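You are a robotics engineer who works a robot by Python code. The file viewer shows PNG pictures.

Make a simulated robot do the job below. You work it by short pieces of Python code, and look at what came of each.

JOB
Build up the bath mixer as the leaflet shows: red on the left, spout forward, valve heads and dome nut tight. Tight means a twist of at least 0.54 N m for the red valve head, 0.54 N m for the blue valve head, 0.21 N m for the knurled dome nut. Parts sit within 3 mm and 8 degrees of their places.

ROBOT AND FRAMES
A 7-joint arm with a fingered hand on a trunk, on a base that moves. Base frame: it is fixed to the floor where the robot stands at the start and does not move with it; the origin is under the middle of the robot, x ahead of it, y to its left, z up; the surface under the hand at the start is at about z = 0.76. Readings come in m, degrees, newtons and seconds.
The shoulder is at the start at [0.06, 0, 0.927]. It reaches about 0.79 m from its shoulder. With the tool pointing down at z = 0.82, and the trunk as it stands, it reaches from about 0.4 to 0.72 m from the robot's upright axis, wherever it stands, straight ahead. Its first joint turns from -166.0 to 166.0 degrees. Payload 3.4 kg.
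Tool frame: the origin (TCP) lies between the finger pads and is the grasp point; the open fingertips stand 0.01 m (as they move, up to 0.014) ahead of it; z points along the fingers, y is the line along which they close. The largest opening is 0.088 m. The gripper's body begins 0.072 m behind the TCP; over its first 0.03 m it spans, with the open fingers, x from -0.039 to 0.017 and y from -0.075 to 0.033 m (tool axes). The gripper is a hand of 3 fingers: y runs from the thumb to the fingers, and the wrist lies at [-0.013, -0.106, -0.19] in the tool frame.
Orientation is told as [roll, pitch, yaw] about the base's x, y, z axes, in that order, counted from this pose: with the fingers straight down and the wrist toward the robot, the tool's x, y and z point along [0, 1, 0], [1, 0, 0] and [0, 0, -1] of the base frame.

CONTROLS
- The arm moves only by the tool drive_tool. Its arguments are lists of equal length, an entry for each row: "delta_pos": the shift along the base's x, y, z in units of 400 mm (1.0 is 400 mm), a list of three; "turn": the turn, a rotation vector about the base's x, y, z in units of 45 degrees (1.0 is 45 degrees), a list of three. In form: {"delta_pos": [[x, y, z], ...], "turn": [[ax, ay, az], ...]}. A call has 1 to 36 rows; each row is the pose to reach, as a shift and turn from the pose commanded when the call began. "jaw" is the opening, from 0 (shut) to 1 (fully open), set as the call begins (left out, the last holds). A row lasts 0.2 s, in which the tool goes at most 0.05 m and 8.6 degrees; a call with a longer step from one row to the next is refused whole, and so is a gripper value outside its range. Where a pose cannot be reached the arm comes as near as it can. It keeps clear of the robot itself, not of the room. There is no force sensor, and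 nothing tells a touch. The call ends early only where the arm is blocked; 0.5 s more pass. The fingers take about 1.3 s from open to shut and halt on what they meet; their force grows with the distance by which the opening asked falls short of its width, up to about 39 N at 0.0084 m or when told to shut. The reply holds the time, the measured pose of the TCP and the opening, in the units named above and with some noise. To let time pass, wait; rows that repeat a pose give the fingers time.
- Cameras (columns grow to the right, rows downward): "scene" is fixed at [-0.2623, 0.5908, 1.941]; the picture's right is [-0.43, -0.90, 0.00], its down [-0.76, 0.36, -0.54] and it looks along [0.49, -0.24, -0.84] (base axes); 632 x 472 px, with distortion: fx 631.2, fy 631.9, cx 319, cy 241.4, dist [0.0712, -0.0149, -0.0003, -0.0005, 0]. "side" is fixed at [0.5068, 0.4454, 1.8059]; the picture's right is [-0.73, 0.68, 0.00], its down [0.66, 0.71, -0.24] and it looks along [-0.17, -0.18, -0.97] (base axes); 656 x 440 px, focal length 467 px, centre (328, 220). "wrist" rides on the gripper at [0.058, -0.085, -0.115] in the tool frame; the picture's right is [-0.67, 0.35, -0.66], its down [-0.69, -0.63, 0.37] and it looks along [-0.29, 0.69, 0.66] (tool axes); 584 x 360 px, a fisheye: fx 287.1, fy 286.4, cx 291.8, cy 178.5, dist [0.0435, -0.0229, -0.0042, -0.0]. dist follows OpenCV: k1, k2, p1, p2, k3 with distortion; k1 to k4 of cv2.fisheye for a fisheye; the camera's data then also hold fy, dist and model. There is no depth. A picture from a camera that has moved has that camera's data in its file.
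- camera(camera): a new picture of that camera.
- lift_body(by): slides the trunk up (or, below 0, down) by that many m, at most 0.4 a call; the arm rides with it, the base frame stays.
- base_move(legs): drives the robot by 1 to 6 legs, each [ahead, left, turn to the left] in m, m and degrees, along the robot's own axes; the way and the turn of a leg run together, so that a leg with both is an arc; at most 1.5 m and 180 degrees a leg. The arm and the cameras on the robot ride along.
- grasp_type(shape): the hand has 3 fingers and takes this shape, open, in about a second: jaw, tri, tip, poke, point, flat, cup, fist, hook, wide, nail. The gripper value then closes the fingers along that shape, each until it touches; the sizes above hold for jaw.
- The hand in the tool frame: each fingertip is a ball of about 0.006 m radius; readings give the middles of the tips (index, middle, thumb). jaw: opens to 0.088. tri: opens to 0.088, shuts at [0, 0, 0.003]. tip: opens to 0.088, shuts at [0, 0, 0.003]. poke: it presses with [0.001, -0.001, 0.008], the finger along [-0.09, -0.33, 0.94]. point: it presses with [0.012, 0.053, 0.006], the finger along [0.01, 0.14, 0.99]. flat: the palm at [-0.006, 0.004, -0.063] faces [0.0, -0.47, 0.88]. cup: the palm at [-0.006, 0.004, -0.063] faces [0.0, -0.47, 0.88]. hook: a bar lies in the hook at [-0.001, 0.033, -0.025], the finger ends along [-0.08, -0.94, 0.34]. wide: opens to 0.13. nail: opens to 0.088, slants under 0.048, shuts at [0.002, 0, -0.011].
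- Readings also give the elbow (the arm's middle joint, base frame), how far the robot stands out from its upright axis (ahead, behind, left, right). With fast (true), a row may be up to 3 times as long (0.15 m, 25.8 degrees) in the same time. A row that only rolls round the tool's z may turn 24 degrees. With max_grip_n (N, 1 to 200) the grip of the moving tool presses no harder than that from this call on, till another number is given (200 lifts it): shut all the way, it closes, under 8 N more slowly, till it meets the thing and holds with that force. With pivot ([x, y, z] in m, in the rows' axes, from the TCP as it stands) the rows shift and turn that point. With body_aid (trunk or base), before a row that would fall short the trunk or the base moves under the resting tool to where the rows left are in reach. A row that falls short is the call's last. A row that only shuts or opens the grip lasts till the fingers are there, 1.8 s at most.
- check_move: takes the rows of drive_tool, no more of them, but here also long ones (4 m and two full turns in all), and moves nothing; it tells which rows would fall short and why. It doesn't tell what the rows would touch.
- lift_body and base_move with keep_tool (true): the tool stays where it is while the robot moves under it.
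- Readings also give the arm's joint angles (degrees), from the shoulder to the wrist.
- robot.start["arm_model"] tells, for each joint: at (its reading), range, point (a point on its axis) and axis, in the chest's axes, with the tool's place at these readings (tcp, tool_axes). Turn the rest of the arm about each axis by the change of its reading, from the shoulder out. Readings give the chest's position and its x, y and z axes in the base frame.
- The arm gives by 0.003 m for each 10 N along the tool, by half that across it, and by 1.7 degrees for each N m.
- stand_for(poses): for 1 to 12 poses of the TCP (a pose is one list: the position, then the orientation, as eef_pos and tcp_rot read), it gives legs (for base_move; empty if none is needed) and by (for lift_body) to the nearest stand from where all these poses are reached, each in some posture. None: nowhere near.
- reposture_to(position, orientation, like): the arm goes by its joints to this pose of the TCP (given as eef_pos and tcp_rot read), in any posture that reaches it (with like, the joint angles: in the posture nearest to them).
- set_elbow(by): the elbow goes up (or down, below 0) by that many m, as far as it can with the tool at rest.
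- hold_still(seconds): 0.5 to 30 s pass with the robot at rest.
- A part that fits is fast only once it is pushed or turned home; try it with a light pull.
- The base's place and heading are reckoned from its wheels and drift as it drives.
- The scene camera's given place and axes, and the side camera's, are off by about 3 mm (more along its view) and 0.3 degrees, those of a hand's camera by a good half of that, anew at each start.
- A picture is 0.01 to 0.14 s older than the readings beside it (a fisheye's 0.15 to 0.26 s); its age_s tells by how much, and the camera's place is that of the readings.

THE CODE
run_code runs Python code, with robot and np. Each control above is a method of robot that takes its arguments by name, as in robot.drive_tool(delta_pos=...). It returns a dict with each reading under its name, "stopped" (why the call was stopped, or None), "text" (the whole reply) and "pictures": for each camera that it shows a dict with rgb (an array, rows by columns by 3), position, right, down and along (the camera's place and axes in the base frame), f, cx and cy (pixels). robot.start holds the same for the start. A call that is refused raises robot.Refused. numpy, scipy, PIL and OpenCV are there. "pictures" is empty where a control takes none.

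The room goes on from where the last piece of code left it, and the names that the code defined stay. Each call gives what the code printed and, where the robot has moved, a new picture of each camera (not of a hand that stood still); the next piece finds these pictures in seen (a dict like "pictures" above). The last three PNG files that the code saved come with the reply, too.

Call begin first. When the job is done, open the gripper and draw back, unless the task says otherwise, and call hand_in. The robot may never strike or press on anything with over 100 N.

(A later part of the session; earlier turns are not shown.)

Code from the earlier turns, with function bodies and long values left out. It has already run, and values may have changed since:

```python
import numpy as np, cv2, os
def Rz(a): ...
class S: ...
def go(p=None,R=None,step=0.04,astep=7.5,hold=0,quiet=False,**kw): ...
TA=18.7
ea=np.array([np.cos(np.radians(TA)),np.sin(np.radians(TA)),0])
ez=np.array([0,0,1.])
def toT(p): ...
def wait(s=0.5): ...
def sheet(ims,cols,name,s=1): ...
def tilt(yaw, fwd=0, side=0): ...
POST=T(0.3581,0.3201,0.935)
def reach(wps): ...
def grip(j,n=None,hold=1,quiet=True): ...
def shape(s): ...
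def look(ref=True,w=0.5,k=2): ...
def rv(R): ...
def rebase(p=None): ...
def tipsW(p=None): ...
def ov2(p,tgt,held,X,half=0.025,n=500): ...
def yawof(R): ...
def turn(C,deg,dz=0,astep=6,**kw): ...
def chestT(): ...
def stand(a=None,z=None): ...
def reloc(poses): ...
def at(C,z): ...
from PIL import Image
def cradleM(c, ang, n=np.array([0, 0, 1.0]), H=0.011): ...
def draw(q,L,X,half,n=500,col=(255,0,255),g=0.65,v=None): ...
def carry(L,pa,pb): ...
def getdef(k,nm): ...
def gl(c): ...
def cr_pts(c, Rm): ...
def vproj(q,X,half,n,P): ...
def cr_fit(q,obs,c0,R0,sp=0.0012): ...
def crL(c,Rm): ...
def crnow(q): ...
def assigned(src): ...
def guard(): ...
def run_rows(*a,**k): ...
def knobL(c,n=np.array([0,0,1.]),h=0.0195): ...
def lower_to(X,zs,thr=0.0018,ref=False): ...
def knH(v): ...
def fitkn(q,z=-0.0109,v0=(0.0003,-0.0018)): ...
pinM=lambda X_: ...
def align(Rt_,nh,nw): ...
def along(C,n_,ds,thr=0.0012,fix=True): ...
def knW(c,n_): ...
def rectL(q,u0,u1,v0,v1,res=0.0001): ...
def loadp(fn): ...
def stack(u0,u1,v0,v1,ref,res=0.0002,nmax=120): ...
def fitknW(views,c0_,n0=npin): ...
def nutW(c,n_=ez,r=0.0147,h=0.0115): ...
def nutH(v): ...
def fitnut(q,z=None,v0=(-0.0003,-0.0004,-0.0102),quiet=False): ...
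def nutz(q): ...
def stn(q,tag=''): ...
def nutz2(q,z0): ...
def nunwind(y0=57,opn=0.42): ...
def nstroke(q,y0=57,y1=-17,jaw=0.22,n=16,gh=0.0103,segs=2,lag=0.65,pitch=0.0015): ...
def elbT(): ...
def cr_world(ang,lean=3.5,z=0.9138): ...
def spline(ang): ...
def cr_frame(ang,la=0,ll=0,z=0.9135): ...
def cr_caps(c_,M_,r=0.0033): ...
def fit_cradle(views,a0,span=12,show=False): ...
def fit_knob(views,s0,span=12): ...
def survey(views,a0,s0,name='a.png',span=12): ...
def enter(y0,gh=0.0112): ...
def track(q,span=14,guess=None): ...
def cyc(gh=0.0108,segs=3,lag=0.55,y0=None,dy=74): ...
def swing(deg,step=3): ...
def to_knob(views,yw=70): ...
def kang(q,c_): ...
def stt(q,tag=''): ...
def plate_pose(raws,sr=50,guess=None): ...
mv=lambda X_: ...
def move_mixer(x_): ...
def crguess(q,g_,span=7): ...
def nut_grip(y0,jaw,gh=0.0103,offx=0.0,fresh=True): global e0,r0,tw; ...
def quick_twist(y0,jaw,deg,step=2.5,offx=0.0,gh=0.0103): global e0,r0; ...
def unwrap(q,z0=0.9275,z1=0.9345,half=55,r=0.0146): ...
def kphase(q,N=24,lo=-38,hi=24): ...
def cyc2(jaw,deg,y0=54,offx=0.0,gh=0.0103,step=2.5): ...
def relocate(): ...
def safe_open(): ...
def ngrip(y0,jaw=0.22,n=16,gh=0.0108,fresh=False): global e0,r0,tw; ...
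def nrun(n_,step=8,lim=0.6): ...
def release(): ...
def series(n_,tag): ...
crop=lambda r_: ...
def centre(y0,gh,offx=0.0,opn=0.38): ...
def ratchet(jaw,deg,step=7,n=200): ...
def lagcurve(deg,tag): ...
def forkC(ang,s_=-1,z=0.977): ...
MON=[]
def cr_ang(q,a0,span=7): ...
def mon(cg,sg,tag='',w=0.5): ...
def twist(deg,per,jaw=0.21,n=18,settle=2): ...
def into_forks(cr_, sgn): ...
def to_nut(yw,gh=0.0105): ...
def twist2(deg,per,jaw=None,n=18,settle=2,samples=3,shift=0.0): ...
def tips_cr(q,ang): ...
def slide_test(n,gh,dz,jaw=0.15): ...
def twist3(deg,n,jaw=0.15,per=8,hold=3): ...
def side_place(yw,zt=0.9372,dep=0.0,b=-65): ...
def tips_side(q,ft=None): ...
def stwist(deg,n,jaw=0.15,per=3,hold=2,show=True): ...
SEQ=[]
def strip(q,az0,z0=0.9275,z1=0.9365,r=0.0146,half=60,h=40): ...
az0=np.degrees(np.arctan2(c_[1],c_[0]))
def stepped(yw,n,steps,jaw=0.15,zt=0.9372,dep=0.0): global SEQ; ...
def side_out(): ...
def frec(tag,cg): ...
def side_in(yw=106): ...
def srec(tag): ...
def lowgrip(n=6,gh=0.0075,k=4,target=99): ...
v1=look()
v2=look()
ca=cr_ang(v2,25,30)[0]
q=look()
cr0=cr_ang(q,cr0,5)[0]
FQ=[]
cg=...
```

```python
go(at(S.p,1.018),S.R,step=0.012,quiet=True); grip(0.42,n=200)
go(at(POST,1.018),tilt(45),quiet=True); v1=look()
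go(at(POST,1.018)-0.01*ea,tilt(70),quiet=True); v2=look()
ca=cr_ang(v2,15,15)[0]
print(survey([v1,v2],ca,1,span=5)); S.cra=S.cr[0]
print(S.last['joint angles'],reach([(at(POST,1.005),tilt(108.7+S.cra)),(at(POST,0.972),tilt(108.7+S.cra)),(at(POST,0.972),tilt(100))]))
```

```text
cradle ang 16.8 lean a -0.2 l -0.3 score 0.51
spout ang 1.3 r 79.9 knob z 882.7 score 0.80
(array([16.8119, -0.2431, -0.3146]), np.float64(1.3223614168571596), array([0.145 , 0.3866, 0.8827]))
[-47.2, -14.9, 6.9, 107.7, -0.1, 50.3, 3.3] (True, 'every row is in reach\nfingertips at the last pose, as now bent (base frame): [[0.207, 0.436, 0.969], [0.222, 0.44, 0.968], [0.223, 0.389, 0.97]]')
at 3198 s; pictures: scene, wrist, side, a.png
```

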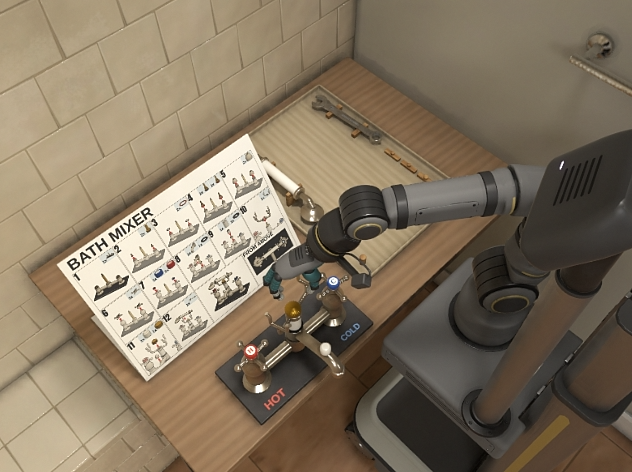

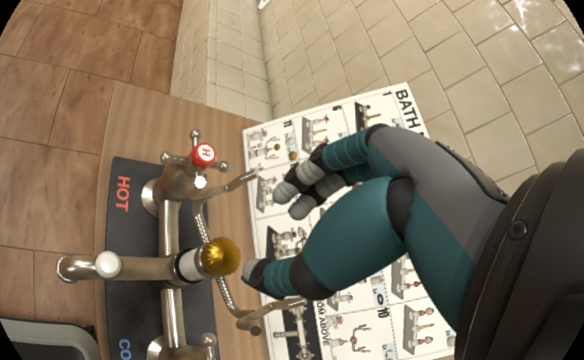

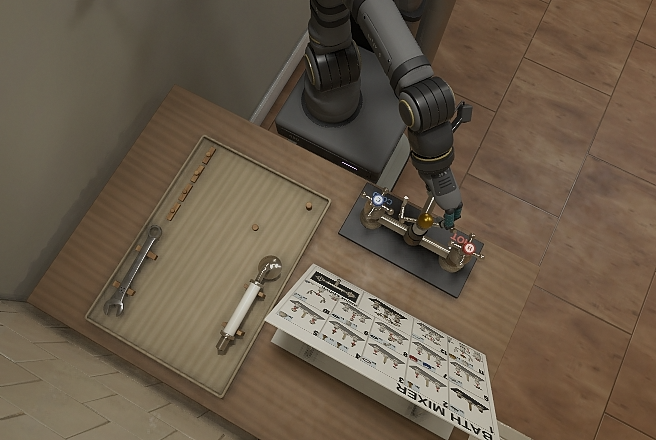

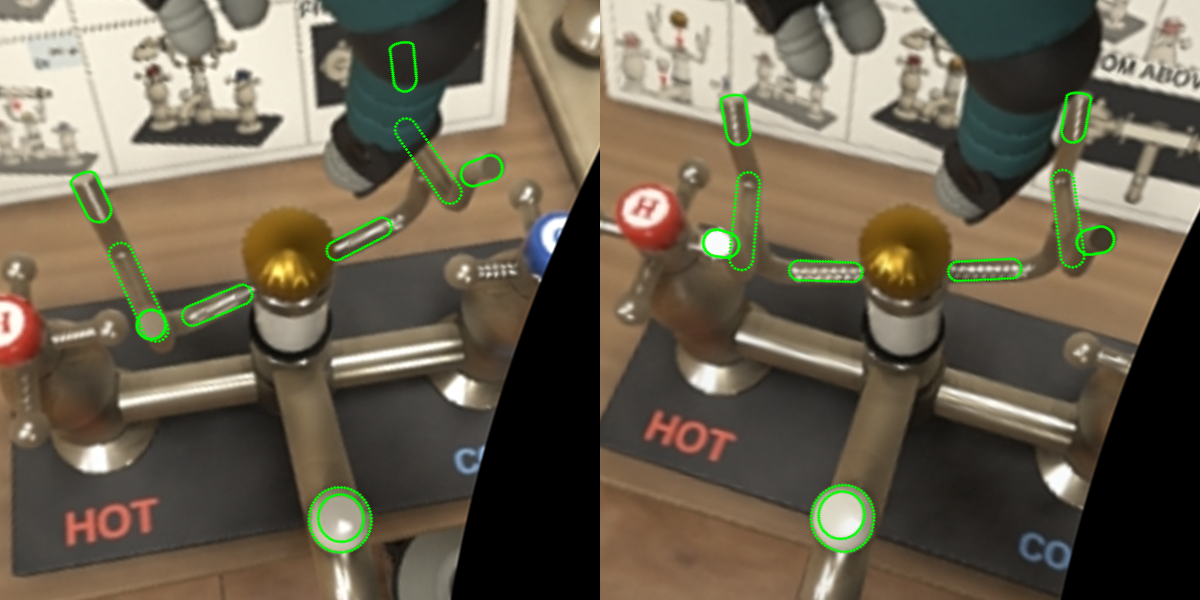

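```python
S.sa=1.3
q,ca,sa=into_forks(16.8,-1); print(S.last['joint angles'])
while yawof(S.R)>104.1:
    d_=-min(3.0,yawof(S.R)-104.0)
    turn(at(POST,0),d_,astep=1.5); q,ca,sa=mon(yawof(S.R)-103.5,sa)
    if MON[-1]['lag'][2]>1.5: break
sheet([ov2(m['q'],cr_caps(*cr_frame(*m['cr'])),[],at(POST,0.95),0.09,600) for m in (MON[-3],MON[-1])],2,'a.png')
```

```text
in yaw 125.5 lag -0.22 (read -0.23 -> -0.23) tilt [-0.02  0.04] e [ 0.2  0.  -0. ] | cradle 17.3 (0.48) spout 2.0 phase -3.0 (0.011) | tips x [ 7.1 -6.6  0. ] y [ 48.4  47.9 -47.7]
off yaw 121.9 lag -0.07 (read 0.07 -> 0.07) tilt [0.04 0.27] e [ 0.2  0.8 -0.3] | cradle 15.8 (0.51) spout 1.5 phase -2.9 (0.010) | tips x [ 7.1 -6.6  0. ] y [ 48.4  47.9 -47.7]
[-53.2, -1.8, -12.4, 103.3, 36.3, 64.5, -74.5]
 yaw 118.9 lag -0.02 (read 0.07 -> 0.07) tilt [-0.06  0.22] e [ 0.5  0.4 -0.7] | cradle 13.2 (0.52) spout 0.2 phase -6.7 (0.017) | tips x [ 7.1 -6.6 -1. ] y [ 48.4  47.9 -48.8]
 yaw 115.9 lag 0.14 (read 0.27 -> 0.27) tilt [-0.24  0.15] e [ 0.3  0.6 -0.2] | cradle 11.4 (0.52) spout -0.7 phase 5.5 (0.025) | tips x [ 7.1 -6.6 -1. ] y [ 48.4  47.9 -48.8]
 yaw 112.9 lag -0.26 (read -0.13 -> -0.23) tilt [0.06 0.43] e [ 0.7  0.5 -0.4] | cradle 7.9 (0.53) spout -1.6 phase 4.6 (0.016) | tips x [ 7.1 -6.6 -1. ] y [ 48.4  47.9 -48.8]
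 yaw 109.9 lag -0.09 (read -0.03 -> -0.03) tilt [0.   0.29] e [ 0.7  0.2 -0.5] | cradle 4.9 (0.53) spout -2.2 phase 4.1 (0.022) | tips x [ 7.1 -6.6 -1. ] y [ 48.4  47.9 -48.8]
 yaw 106.9 lag 0.15 (read 0.17 -> 0.17) tilt [0.01 0.15] e [ 1.2 -0.5  0. ] | cradle 2.7 (0.54) spout -2.5 phase 4.2 (0.021) | tips x [ 7.1 -6.6 -1.2] y [ 48.4  47.9 -48. ]
 yaw 104.0 lag 0.19 (read 0.27 -> 0.27) tilt [-0.01  0.07] e [ 0.9 -0.5 -0.4] | cradle 0.5 (0.52) spout -2.9 phase 4.1 (0.026) | tips x [ 7.1 -6.6 -1.2] y [ 48.4  47.9 -48. ]
at 3218 s; pictures: scene, wrist, side, a.png
```

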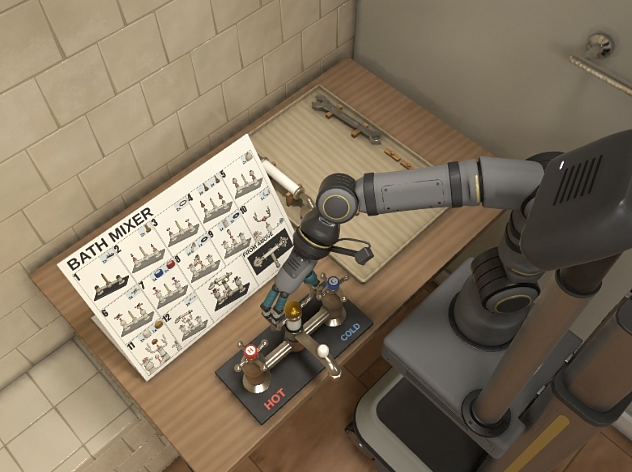

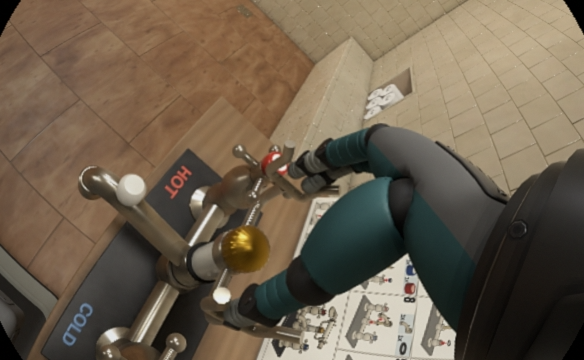

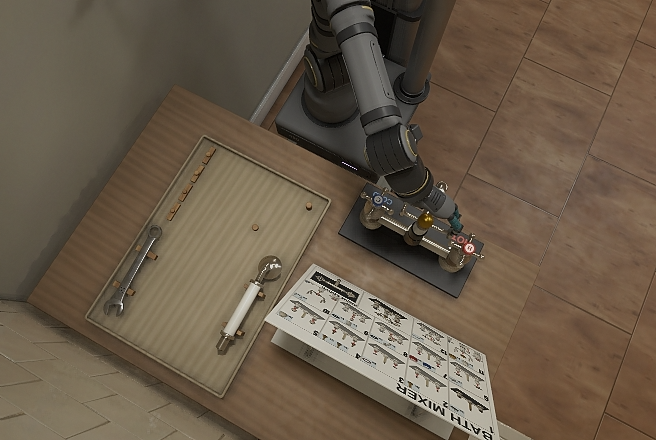

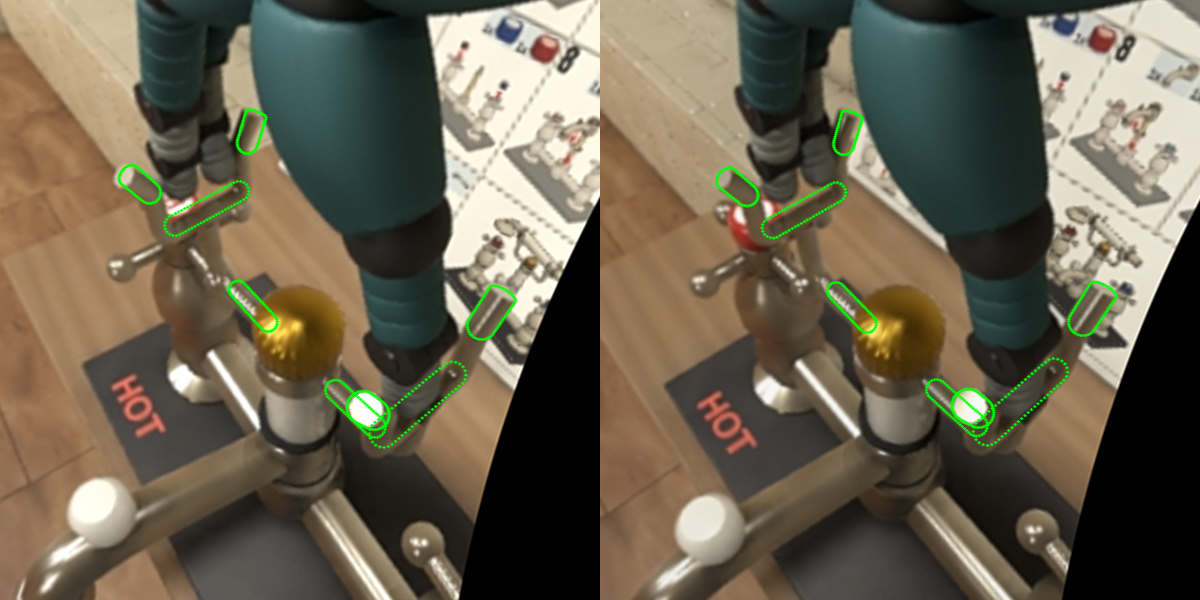

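```python
go(at(S.p,1.02),S.R,step=0.015,quiet=True); grip(0.42)
qs=relocate()
go(at(POST,1.018),tilt(45),quiet=True); v1=look()
go(at(POST,1.018)-0.01*ea,tilt(70),quiet=True); v2=look()
print(survey([v1,v2],0.5,-2.7,span=4)); S.cra=S.cr[0]
print(S.last['joint angles'])
```

```text
view 92 plate marks 18
view 40 plate marks 17
view 126 plate marks 17
shift a,l mm [ 0.06 -0.02] rot 0.01 med res 0.28
post [0.3413 0.3215 0.935 ] from start [-16.8   1.4   0. ] MA -1.24
cradle ang 1.0 lean a -0.4 l 0.7 score 0.48
spout ang -2.6 r 79.8 knob z 882.4 score 0.81
(array([ 0.9692, -0.3947,  0.6747]), np.float64(-2.612309964693217), array([0.1435, 0.3919, 0.8824]))
[-47.2, -15.4, 6.9, 108.2, 0.1, 49.6, 3.3]
at 3232 s; pictures: scene, wrist, side, a.png
```

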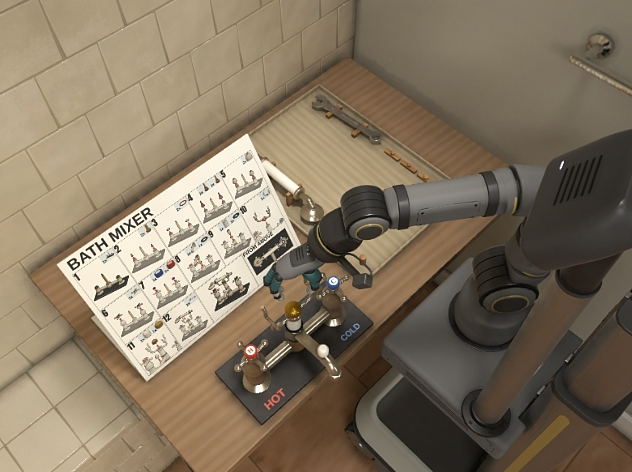

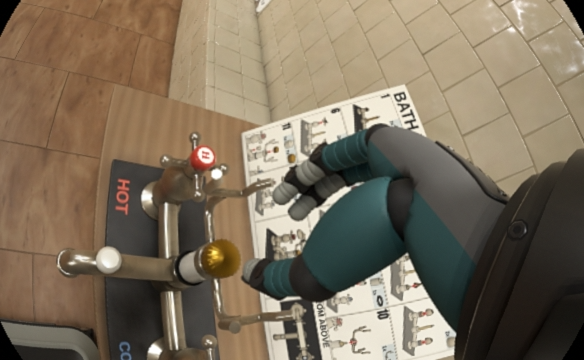

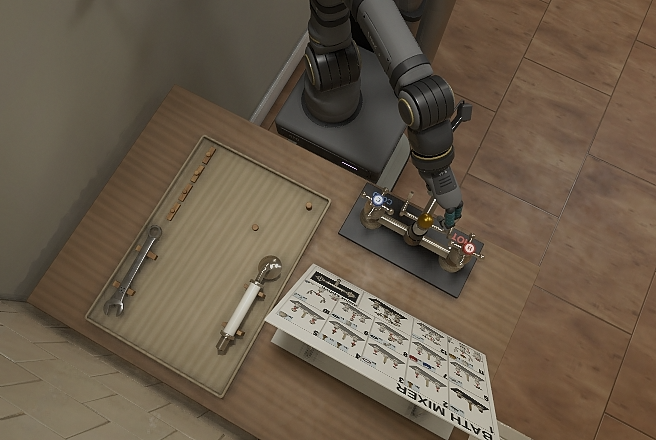

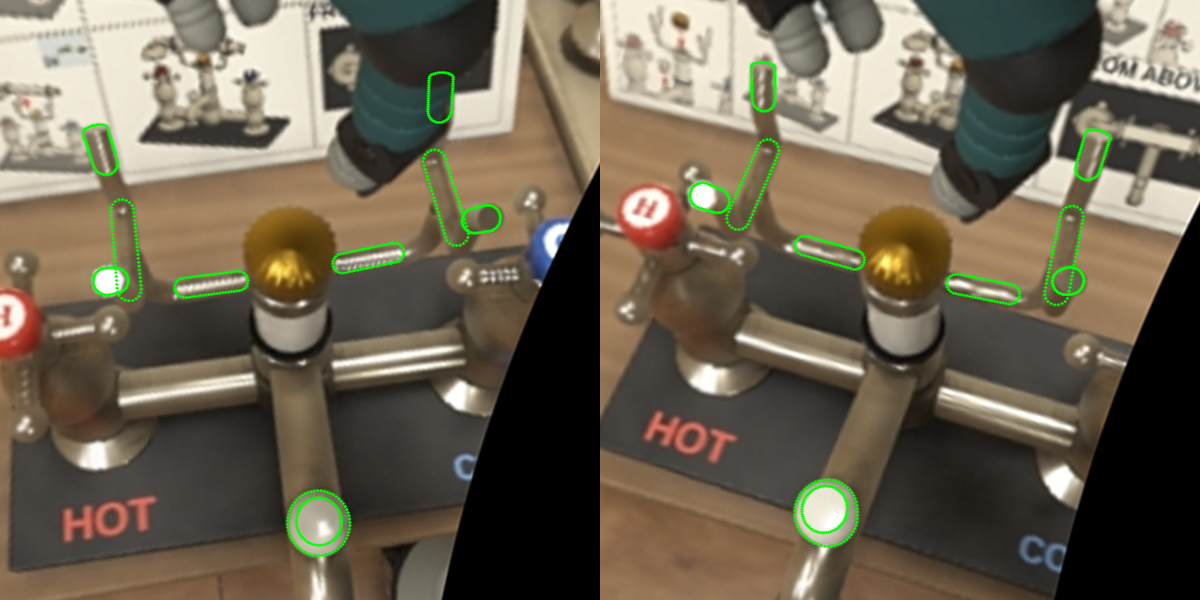

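```python
kb,kn,p=to_knob([v1,v2])
grip(0.14,n=10); q=look(); an,c=kang(q,kb)
for it in range(3):
    d_=-0.6-an
    if abs(d_)<0.35: break
    q,e_=swing(d_,step=1.5); wait(1.0); q=look(); c=at(POST,c[2])+Rz(d_*0.8)@(at(c,0)-at(POST,0)); an,c=kang(q,c)
grip(0.35,hold=2); q=look(); an,c=kang(q,c)
go(at(S.p,1.015),S.R,step=0.02,quiet=True); grip(0.42)
go(at(POST,1.018)-0.01*ea,tilt(70),quiet=True); v2=look()
go(at(POST,1.018),tilt(45),quiet=True); v1=look()
print(survey([v1,v2],2,an,span=4)); S.cra=S.cr[0]
```

```text
knob bottom [0.261  0.3252 0.8824] top [0.2619 0.3253 0.8994] lean a,l deg [3.1 0.5] 0.478
 servo [0.79 0.95 0.23] [-0.29 -0.05  0.13] 56
 servo [ 0.49 -0.05  0.68] [-0.3  -0.04  0.14] 56
  knob ang -2.16 z 882.0 s 0.52
swing 1.5582570773788693 [ 0.   0.1 -0.3] [ 0.27  0.08 -0.1 ] 0.0143
  knob ang -0.36 z 882.4 s 0.48
  knob ang -0.20 z 882.4 s 0.48
cradle ang 1.9 lean a -0.3 l 0.6 score 0.49
spout ang -0.4 r 79.8 knob z 882.9 score 0.81
(array([ 1.9286, -0.316 ,  0.5771]), np.float64(-0.37628688465494564), array([0.1444, 0.3889, 0.8829]))
at 3251 s; pictures: scene, wrist, side, a.png
```

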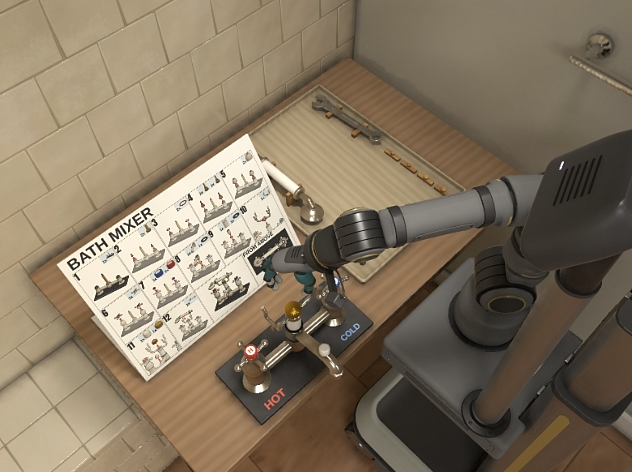

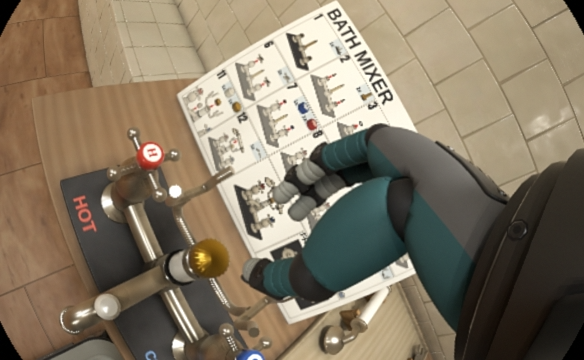

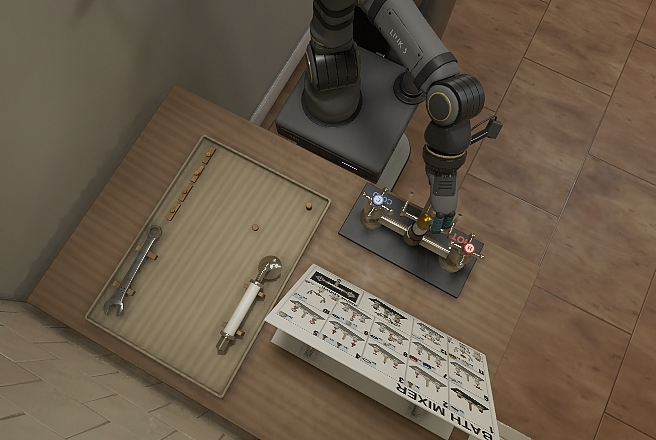

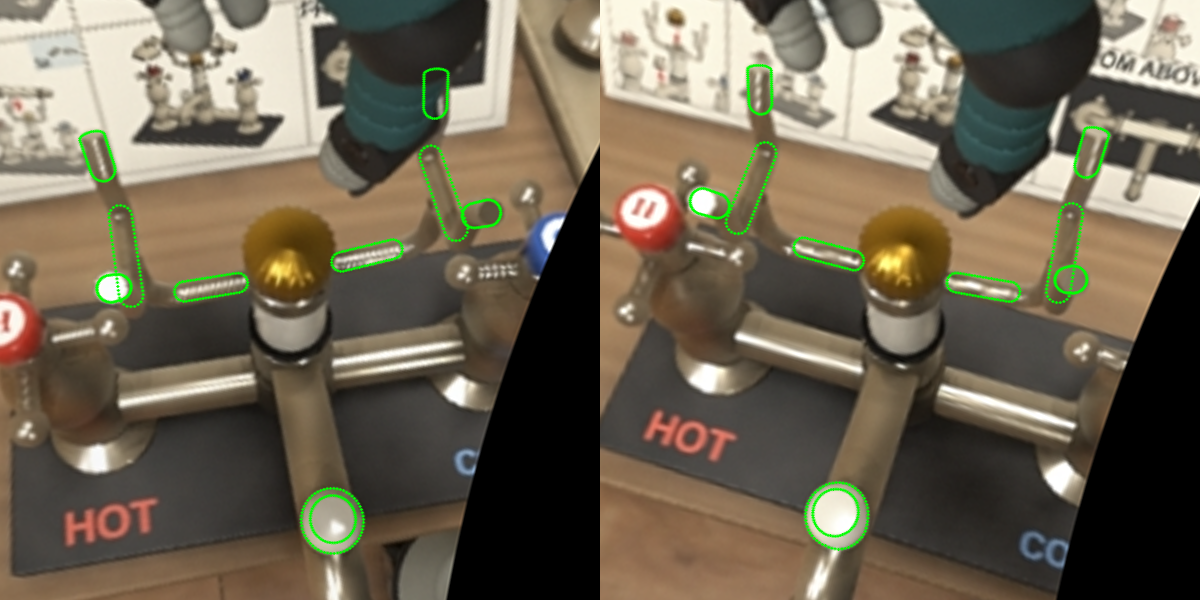

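```python
S.sa=-0.4
q,ca,sa=into_forks(1.9,-1)
while yawof(S.R)>102.3:
    d_=-min(2.0,yawof(S.R)-102.2)
    turn(at(POST,0),d_,astep=1.0); q,ca,sa=mon(yawof(S.R)-103.3,sa)
go(at(S.p,1.02),S.R,step=0.015,quiet=True); grip(0.42)
go(at(POST,1.018)-0.01*ea,tilt(70),quiet=True); v2=look()
go(at(POST,1.018),tilt(42),quiet=True); v1=look()
print(survey([v1,v2],-1,-1,span=4)); S.cra=S.cr[0]
q=enter(42,0.0125); print('phase',kphase(q)); K5=q
go(at(S.p,1.03),S.R,step=0.02,quiet=True)
```

```text
in yaw 110.6 lag -0.09 (read -0.03 -> -0.03) tilt [ 0.06 -0.03] e [ 0.1  1.6 -0.6] | cradle 1.2 (0.50) spout -0.9 phase 4.9 (0.022) | tips x [ 7.3 -7.6 -0.1] y [ 47.8  48.2 -49.2]
off yaw 107.0 lag 0.30 (read 0.27 -> 0.27) tilt [ 0.01 -0.15] e [-0.4  1.2 -0.6] | cradle 1.4 (0.51) spout -1.2 phase 4.7 (0.023) | tips x [ 7.3 -7.6 -0.1] y [ 47.8  48.2 -49.2]
 yaw 105.0 lag 0.36 (read 0.47 -> 0.47) tilt [ 0.02 -0.22] e [-0.1  1.2 -0.6] | cradle 0.5 (0.52) spout -1.5 phase 4.5 (0.021) | tips x [ 7.3 -7.6 -0.1] y [ 47.8  48.2 -49.2]
 yaw 103.0 lag 0.18 (read 0.27 -> 0.17) tilt [-0.23  0.2 ] e [-0.1  0.7 -0.7] | cradle -2.3 (0.51) spout -2.0 phase 4.1 (0.023) | tips x [ 7.3 -7.6 -0.1] y [ 47.8  48.2 -49.2]
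 yaw 102.2 lag 0.15 (read 0.17 -> 0.17) tilt [ 0.16 -0.08] e [-0.8  0.6 -1.2] | cradle -3.1 (0.48) spout -2.0 phase 4.2 (0.020) | tips x [ 7.3 -7.6 -0.1] y [ 47.8  48.2 -49.2]
cradle ang -2.3 lean a -0.2 l 0.8 score 0.52
spout ang -1.7 r 79.8 knob z 882.5 score 0.81
(array([-2.3333, -0.1987,  0.8288]), np.float64(-1.681332861272444), array([0.1439, 0.3906, 0.8825]))
open: nut z 926.90 x 0.0 s 0.56
phase (np.float64(5.012486663430465), np.float64(0.01698292504835105), 25)
at 3274 s; pictures: scene, wrist, side, a.png
```

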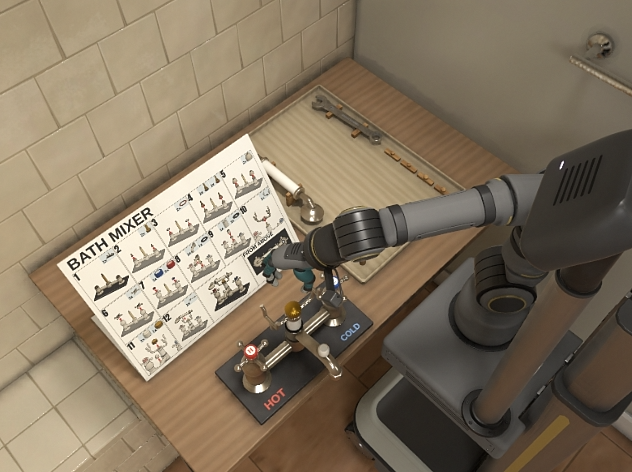

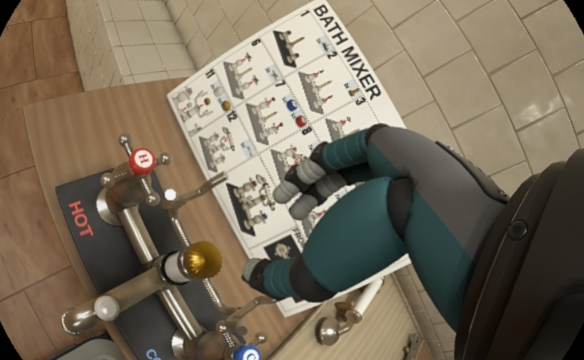

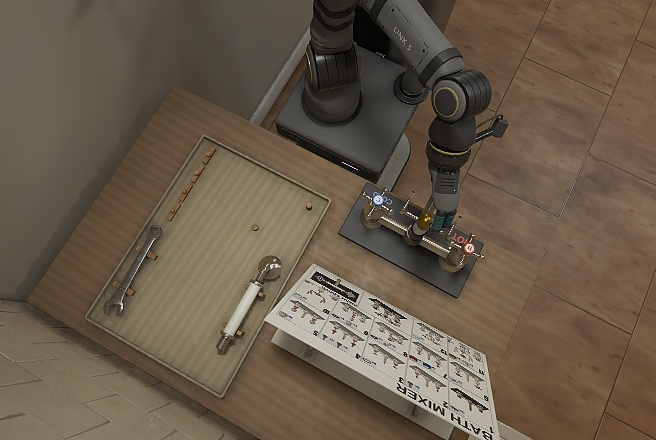

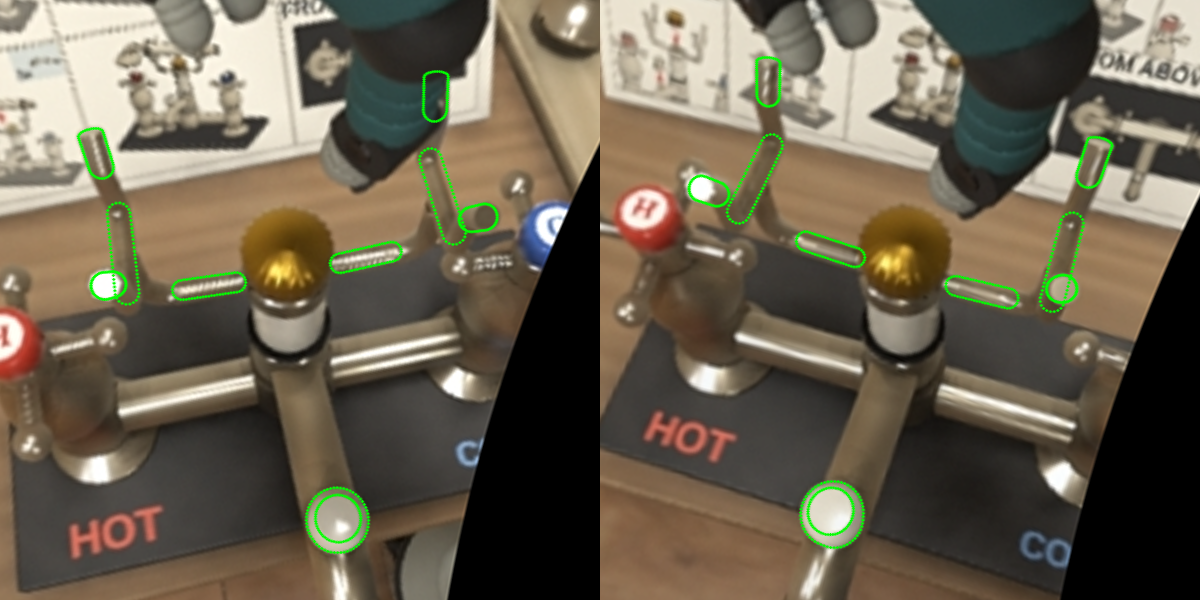

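```python
def final_twist(yw,n,steps,zt=0.9372,dep=-0.0003):
    global SEQ
    q=side_place(yw,zt=zt,dep=dep); SEQ=[]; srec('free')
    grip(0.15,n=n,hold=3); srec(0); tot=0
    for d_ in steps:
        if d_: turn(at(POST,0),d_,astep=2.5)
        tot+=d_; srec(tot)
        if S.last['opening']<0.0185: break
    grip(0.38,hold=2); srec('open')
    print('twists N m',[round(rv(x_['tool'][1]@x_['cmd'][1].T)[2]/1.7-rv(SEQ[-1]['tool'][1]@SEQ[-1]['cmd'][1].T)[2]/1.7,2) for x_ in SEQ])
    im=np.vstack([np.vstack([strip(x_,az0,h=60),np.zeros((4,1200,3))[:,:strip(x_,az0).shape[1]]]) for x_ in SEQ])
    Image.fromarray((255*(np.clip(im,0,255)/255)**0.6).astype(np.uint8)).save('a.png')
side_in(104)
final_twist(105,24,[-2.5,-2.5,-2.5,0,0])
```

```text
t 3286.3 pos [0.1864, 0.4066, 0.9615] rot [-64.9, 0.4, 104.1] open 0.035 err mm [-10.6  -3.3  12.1] deg [-0.4  0.  -0.1] q [-27.8, -30.5, 49.3, 139.9, -74.2, 24.5, 35.5] STOP stopped in row 3: the arm was blocked (arm near the robot's body); the commanded pose is now the measured one
time_s: 3286.3
eef_pos: [0.1864, 0.4066, 0.9615]
tcp_rot: [-64.9, 0.4, 104.1]
opening: 0.035
shape: tip
fingertips: [[0.0, 0.0239, 0.0037], [-0.0074, -0.0036, -0.0392], [0.0, -0.0244, 0.002]]
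joint angles: [-27.8, -30.5, 49.3, 139.9, -74.2, 24.5, 35.5]
elbow: [0.0128, -0.0272, 1.1649]
joints allow a turn about the tool's z of: [0.0, -200.0]
trunk travel left (down, up): [-0.402, 0.188]
robot x, y, heading: [0.0557, 0.0202, 19.1]
stands out: [0.267, 0.275, 0.369, 0.281]
chest position: [0.0535, 0.0186, 0.9291]
chest axes: [[0.9465, 0.3227, 0.001], [-0.3227, 0.9465, -0.0008], [-0.0013, 0.0004, 1.0]]
stopped in row 3: the arm was blocked (arm near the robot's body); the commanded pose is now the measured one
Traceback (most recent call last):
  File "code363", line 8, in side_in
    go(P-0.02*Rs[:,2]+0.002*ez,Rs,step=0.012,quiet=True); rebase(look()); print(S.last['joint angles'])
    ~~^^^^^^^^^^^^^^^^^^^^^^^^^^^^^^^^^^^^^^^^^^^^^^^^^^
  File "code4", line 41, in go
    return run_rows(rows,quiet,**kw)
  File "code243", line 9, in run_rows
    guard(); return _rr(*a,**k)
                    ~~~^^^^^^^^
  File "code8", line 8, in run_rows
    rep(r); print(r['text']); S.p,S.R=meas(r); raise Stop(str(r['stopped']))
                                               ^^^^^^^^^^^^^^^^^^^^^^^^^^^^^
Stop: stopped in row 3: the arm was blocked (arm near the robot's body); the commanded pose is now the measured one
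at 3286 s; pictures: scene, wrist, side
```

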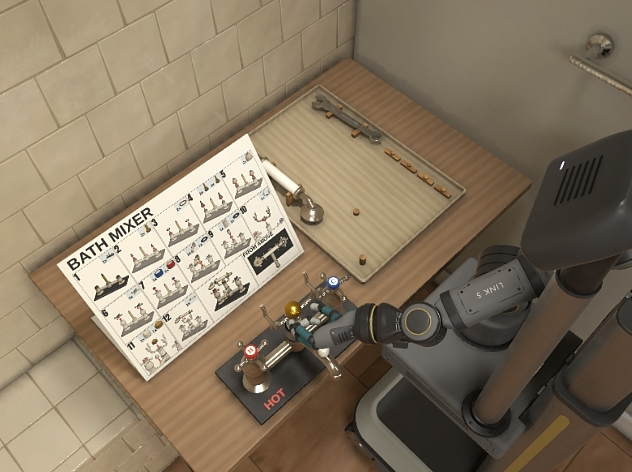

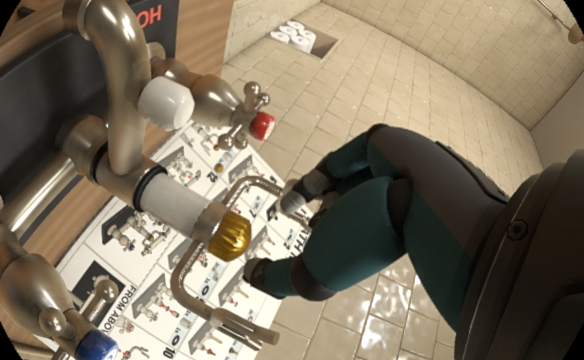

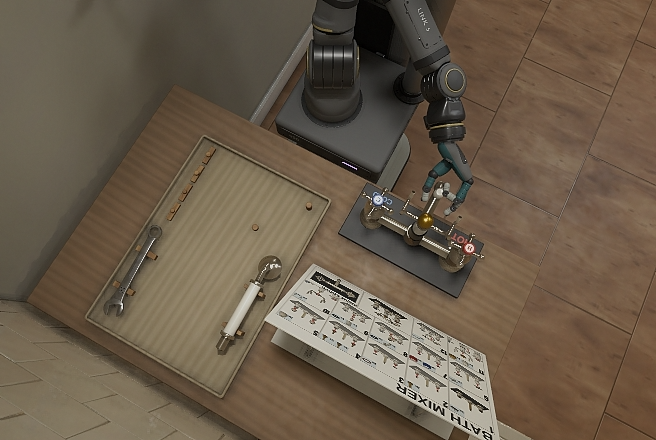

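```python
print(chestT())
q=look(); rebase(q); print(toT(S.p))
go(at(S.p-0.01*ea,1.03),S.R,step=0.015,quiet=True); print(S.last['joint angles'])
stand(a=chestT()[0]-0.07)
Rs=tilt(104,0,-65); P=at(POST,0.9375)-0.003*Rs[:,2]; pre=P-0.05*Rs[:,2]+0.01*ez
reloc([(None,None),(at(pre,1.04),Rs)])
print(S.last['joint angles'],reach([(pre,Rs),(P,Rs),(P,Rz(-10)@Rs)])[0])
```

```text
[ 0.0578 -0.0004  0.9289]
[0.308  0.3241 0.9592]
[-42.3, -31.4, 34.8, 130.7, -55.8, 32.9, 9.2]
base None
chest [-0.0119 -0.0006  0.9292]
131 0.045 [-1.6  0.8 -1.9] [ 0.16 -0.04  0.1 ]
148 0.039 [-2.1  0.1 -1.6] [ 0.23 -0.17  0.01]
G [ 0.      0.     -0.1751] g [-0.0002  0.0001 -0.0019] chest T [-0.013   0.0003  0.9275]
[-36.6, -25.9, 28.6, 127.8, -61.1, 23.7, 6.3] True
at 3292 s; pictures: scene, wrist, side
```

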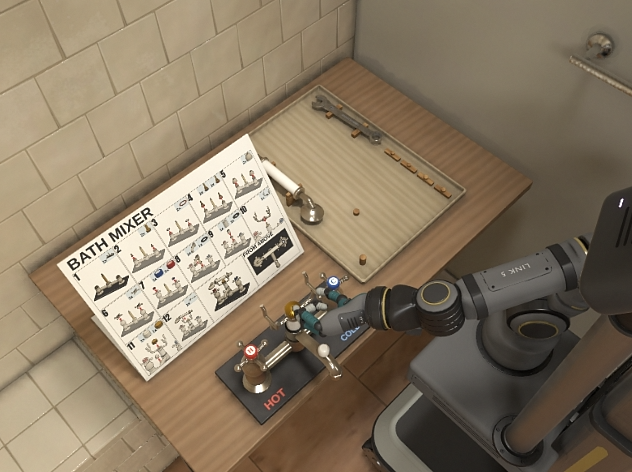

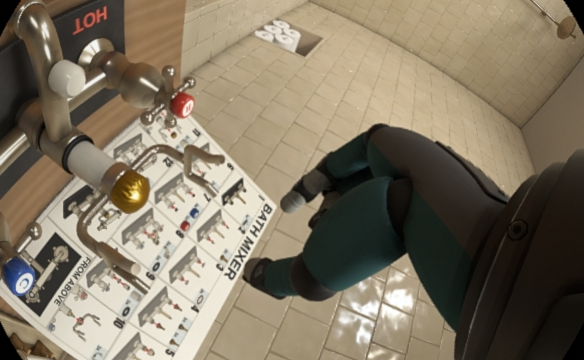

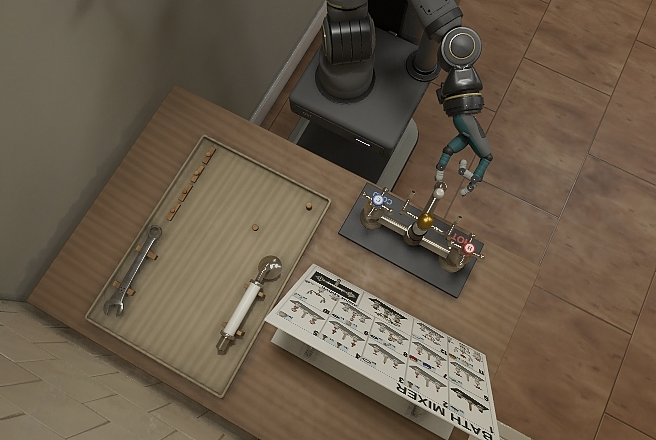

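```python
rebase(look()); go(pre,Rs,step=0.02,quiet=True); rebase(look())
go(P-0.02*Rs[:,2]+0.002*ez,Rs,step=0.012,quiet=True); rebase(look()); print(S.last['joint angles'])
final_twist(105,24,[-2.5,-2.5,-2.5,0,0]); print(S.last['joint angles'])
```

```text
[-16.4, -19.0, 45.4, 136.9, -109.4, 19.1, 58.5]
free t 3297.8 lag -0.16 fwd 0.2 side 0.5 up -0.2 open 35.0 [[0.5, 24.7, 936.8], [-1.1, -23.6, 937.4]] phase 2.3 cr -1.3
0 t 3299.4 lag -0.28 fwd 1.5 side -0.2 up -0.2 open 19.5 [[1.1, 16.5, 936.4], [1.0, -18.5, 937.1]] phase 2.6 cr -1.1
-2.5 t 3300.8 lag -0.07 fwd 1.2 side -0.0 up -0.2 open 19.1 [[0.8, 16.7, 936.3], [0.7, -18.3, 937.1]] phase 2.0 cr -1.3
-5.0 t 3302.0 lag -0.07 fwd 1.3 side 0.3 up -0.1 open 18.7 [[0.9, 17.0, 936.5], [0.8, -18.0, 937.3]] phase 1.8 cr -1.6
-7.5 t 3303.0 lag 0.25 fwd 1.3 side 0.7 up -0.2 open 19.0 [[0.2, 16.5, 935.8], [0.8, -17.6, 937.2]] phase 1.4 cr -2.1
-7.5 t 3303.5 lag 0.20 fwd 1.5 side 0.7 up 0.2 open 19.0 [[0.4, 16.5, 936.2], [1.0, -17.6, 937.5]] phase 1.5 cr -2.3
-7.5 t 3304.0 lag 0.17 fwd 1.5 side 0.8 up 0.3 open 19.0 [[0.4, 16.6, 936.3], [1.0, -17.5, 937.6]] phase 1.6 cr -2.3
open t 3305.9 lag -0.07 fwd 0.0 side 0.5 up 0.7 open 32.7 [[0.8, 23.8, 937.1], [-1.0, -22.2, 938.0]] phase 1.5 cr -2.1
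twists N m [np.float64(-0.05), np.float64(-0.12), np.float64(-0.0), np.float64(0.0), np.float64(0.19), np.float64(0.16), np.float64(0.14), np.float64(0.0)]
[-15.8, -10.2, 48.4, 133.4, -104.6, 30.7, 53.8]
at 3306 s; pictures: scene, wrist, side, a.png
```

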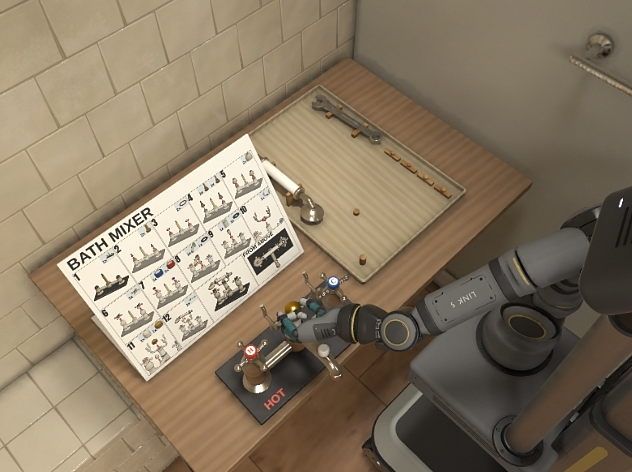

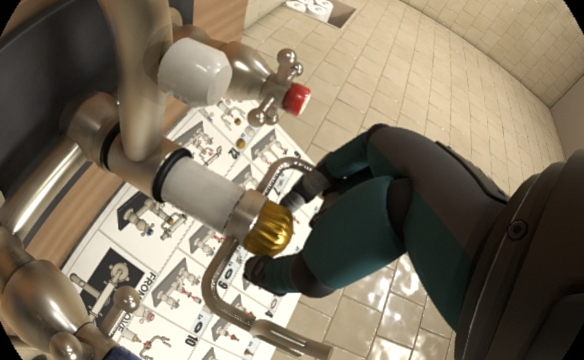

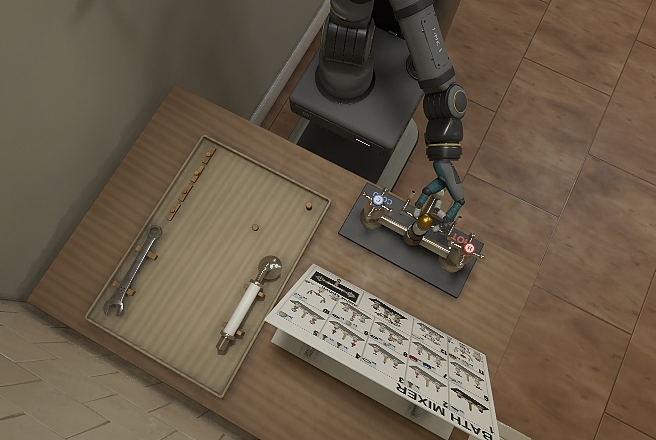

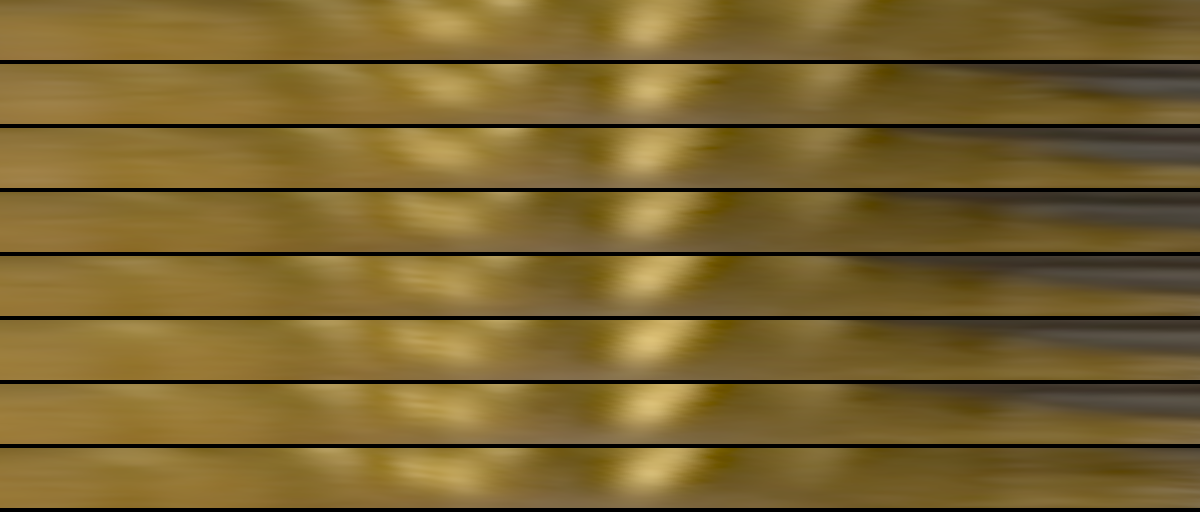

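```python
def final_twist(yw,n,steps,zt=0.9372,dep=-0.0003,op=0.34):
    global SEQ
    q=side_place(yw,zt=zt,dep=dep); SEQ=[]; srec('free')
    grip(0.15,n=n,hold=3); srec(0); tot=0
    for d_ in steps:
        if d_: turn(at(POST,0),d_,astep=2.5)
        tot+=d_; srec(tot); ft=np.array(S.last['fingertips']); t_=np.array(tips_side(SEQ[-1]))
        if ft[0,1]-ft[2,1]<0.031 or np.abs(t_[:,0]).max()>3.8: print('slipping'); break
    grip(op,hold=2); srec('open')
    print('twists N m',[float(round(rv(x_['tool'][1]@x_['cmd'][1].T)[2]/1.7-rv(SEQ[-1]['tool'][1]@SEQ[-1]['cmd'][1].T)[2]/1.7,2)) for x_ in SEQ])
    im=np.vstack([np.vstack([strip(x_,az0,h=50),np.zeros((4,1200,3))[:,:strip(x_,az0).shape[1]]]) for x_ in SEQ])
    Image.fromarray((255*(np.clip(im,0,255)/255)**0.6).astype(np.uint8)).save('a.png')
final_twist(106.5,21,[-2.5]*6)
```

```text
free t 3308.9 lag 0.06 fwd 0.9 side 0.4 up 0.2 open 33.1 [[1.1, 23.1, 935.9], [-0.7, -22.9, 936.9]] phase 2.1 cr -1.3
0 t 3310.7 lag -0.18 fwd 2.4 side 0.1 up 1.2 open 22.4 [[1.2, 17.1, 935.2], [0.0, -18.0, 937.2]] phase 2.4 cr -1.3
-2.5 t 3311.9 lag 0.04 fwd 2.4 side 0.4 up 1.6 open 22.4 [[1.2, 17.4, 935.7], [0.2, -18.9, 937.9]] phase 1.9 cr -1.8
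-5.0 t 3313.2 lag -0.07 fwd 2.3 side 0.7 up 1.0 open 21.2 [[0.5, 15.9, 935.4], [-0.4, -18.4, 938.0]] phase 1.9 cr -1.8
-7.5 t 3314.4 lag 0.19 fwd 2.2 side 0.6 up 0.7 open 21.3 [[0.4, 15.8, 935.2], [1.6, -18.0, 937.0]] phase 1.7 cr -2.1
-10.0 t 3315.6 lag 0.27 fwd 2.7 side 0.9 up 0.5 open 20.8 [[1.5, 16.3, 936.8], [2.1, -17.7, 936.8]] phase 1.8 cr -1.8
-12.5 t 3316.7 lag 0.41 fwd 2.5 side 1.0 up 0.3 open 20.8 [[1.3, 16.4, 936.5], [1.9, -17.6, 936.7]] phase 1.3 cr -2.3
-15.0 t 3317.9 lag 0.31 fwd 2.6 side 1.2 up 0.1 open 20.7 [[1.5, 16.6, 936.4], [2.0, -17.4, 936.4]] phase 1.8 cr 0.4
open t 3320.0 lag -0.19 fwd 0.2 side 0.5 up 0.1 open 29.5 [[-1.4, 20.0, 935.7], [-1.0, -22.3, 936.5]] phase 1.6 cr -2.1
twists N m [0.14, 0.01, 0.13, 0.07, 0.22, 0.27, 0.35, 0.29, 0.0]
at 3320 s; pictures: scene, wrist, side, a.png
```

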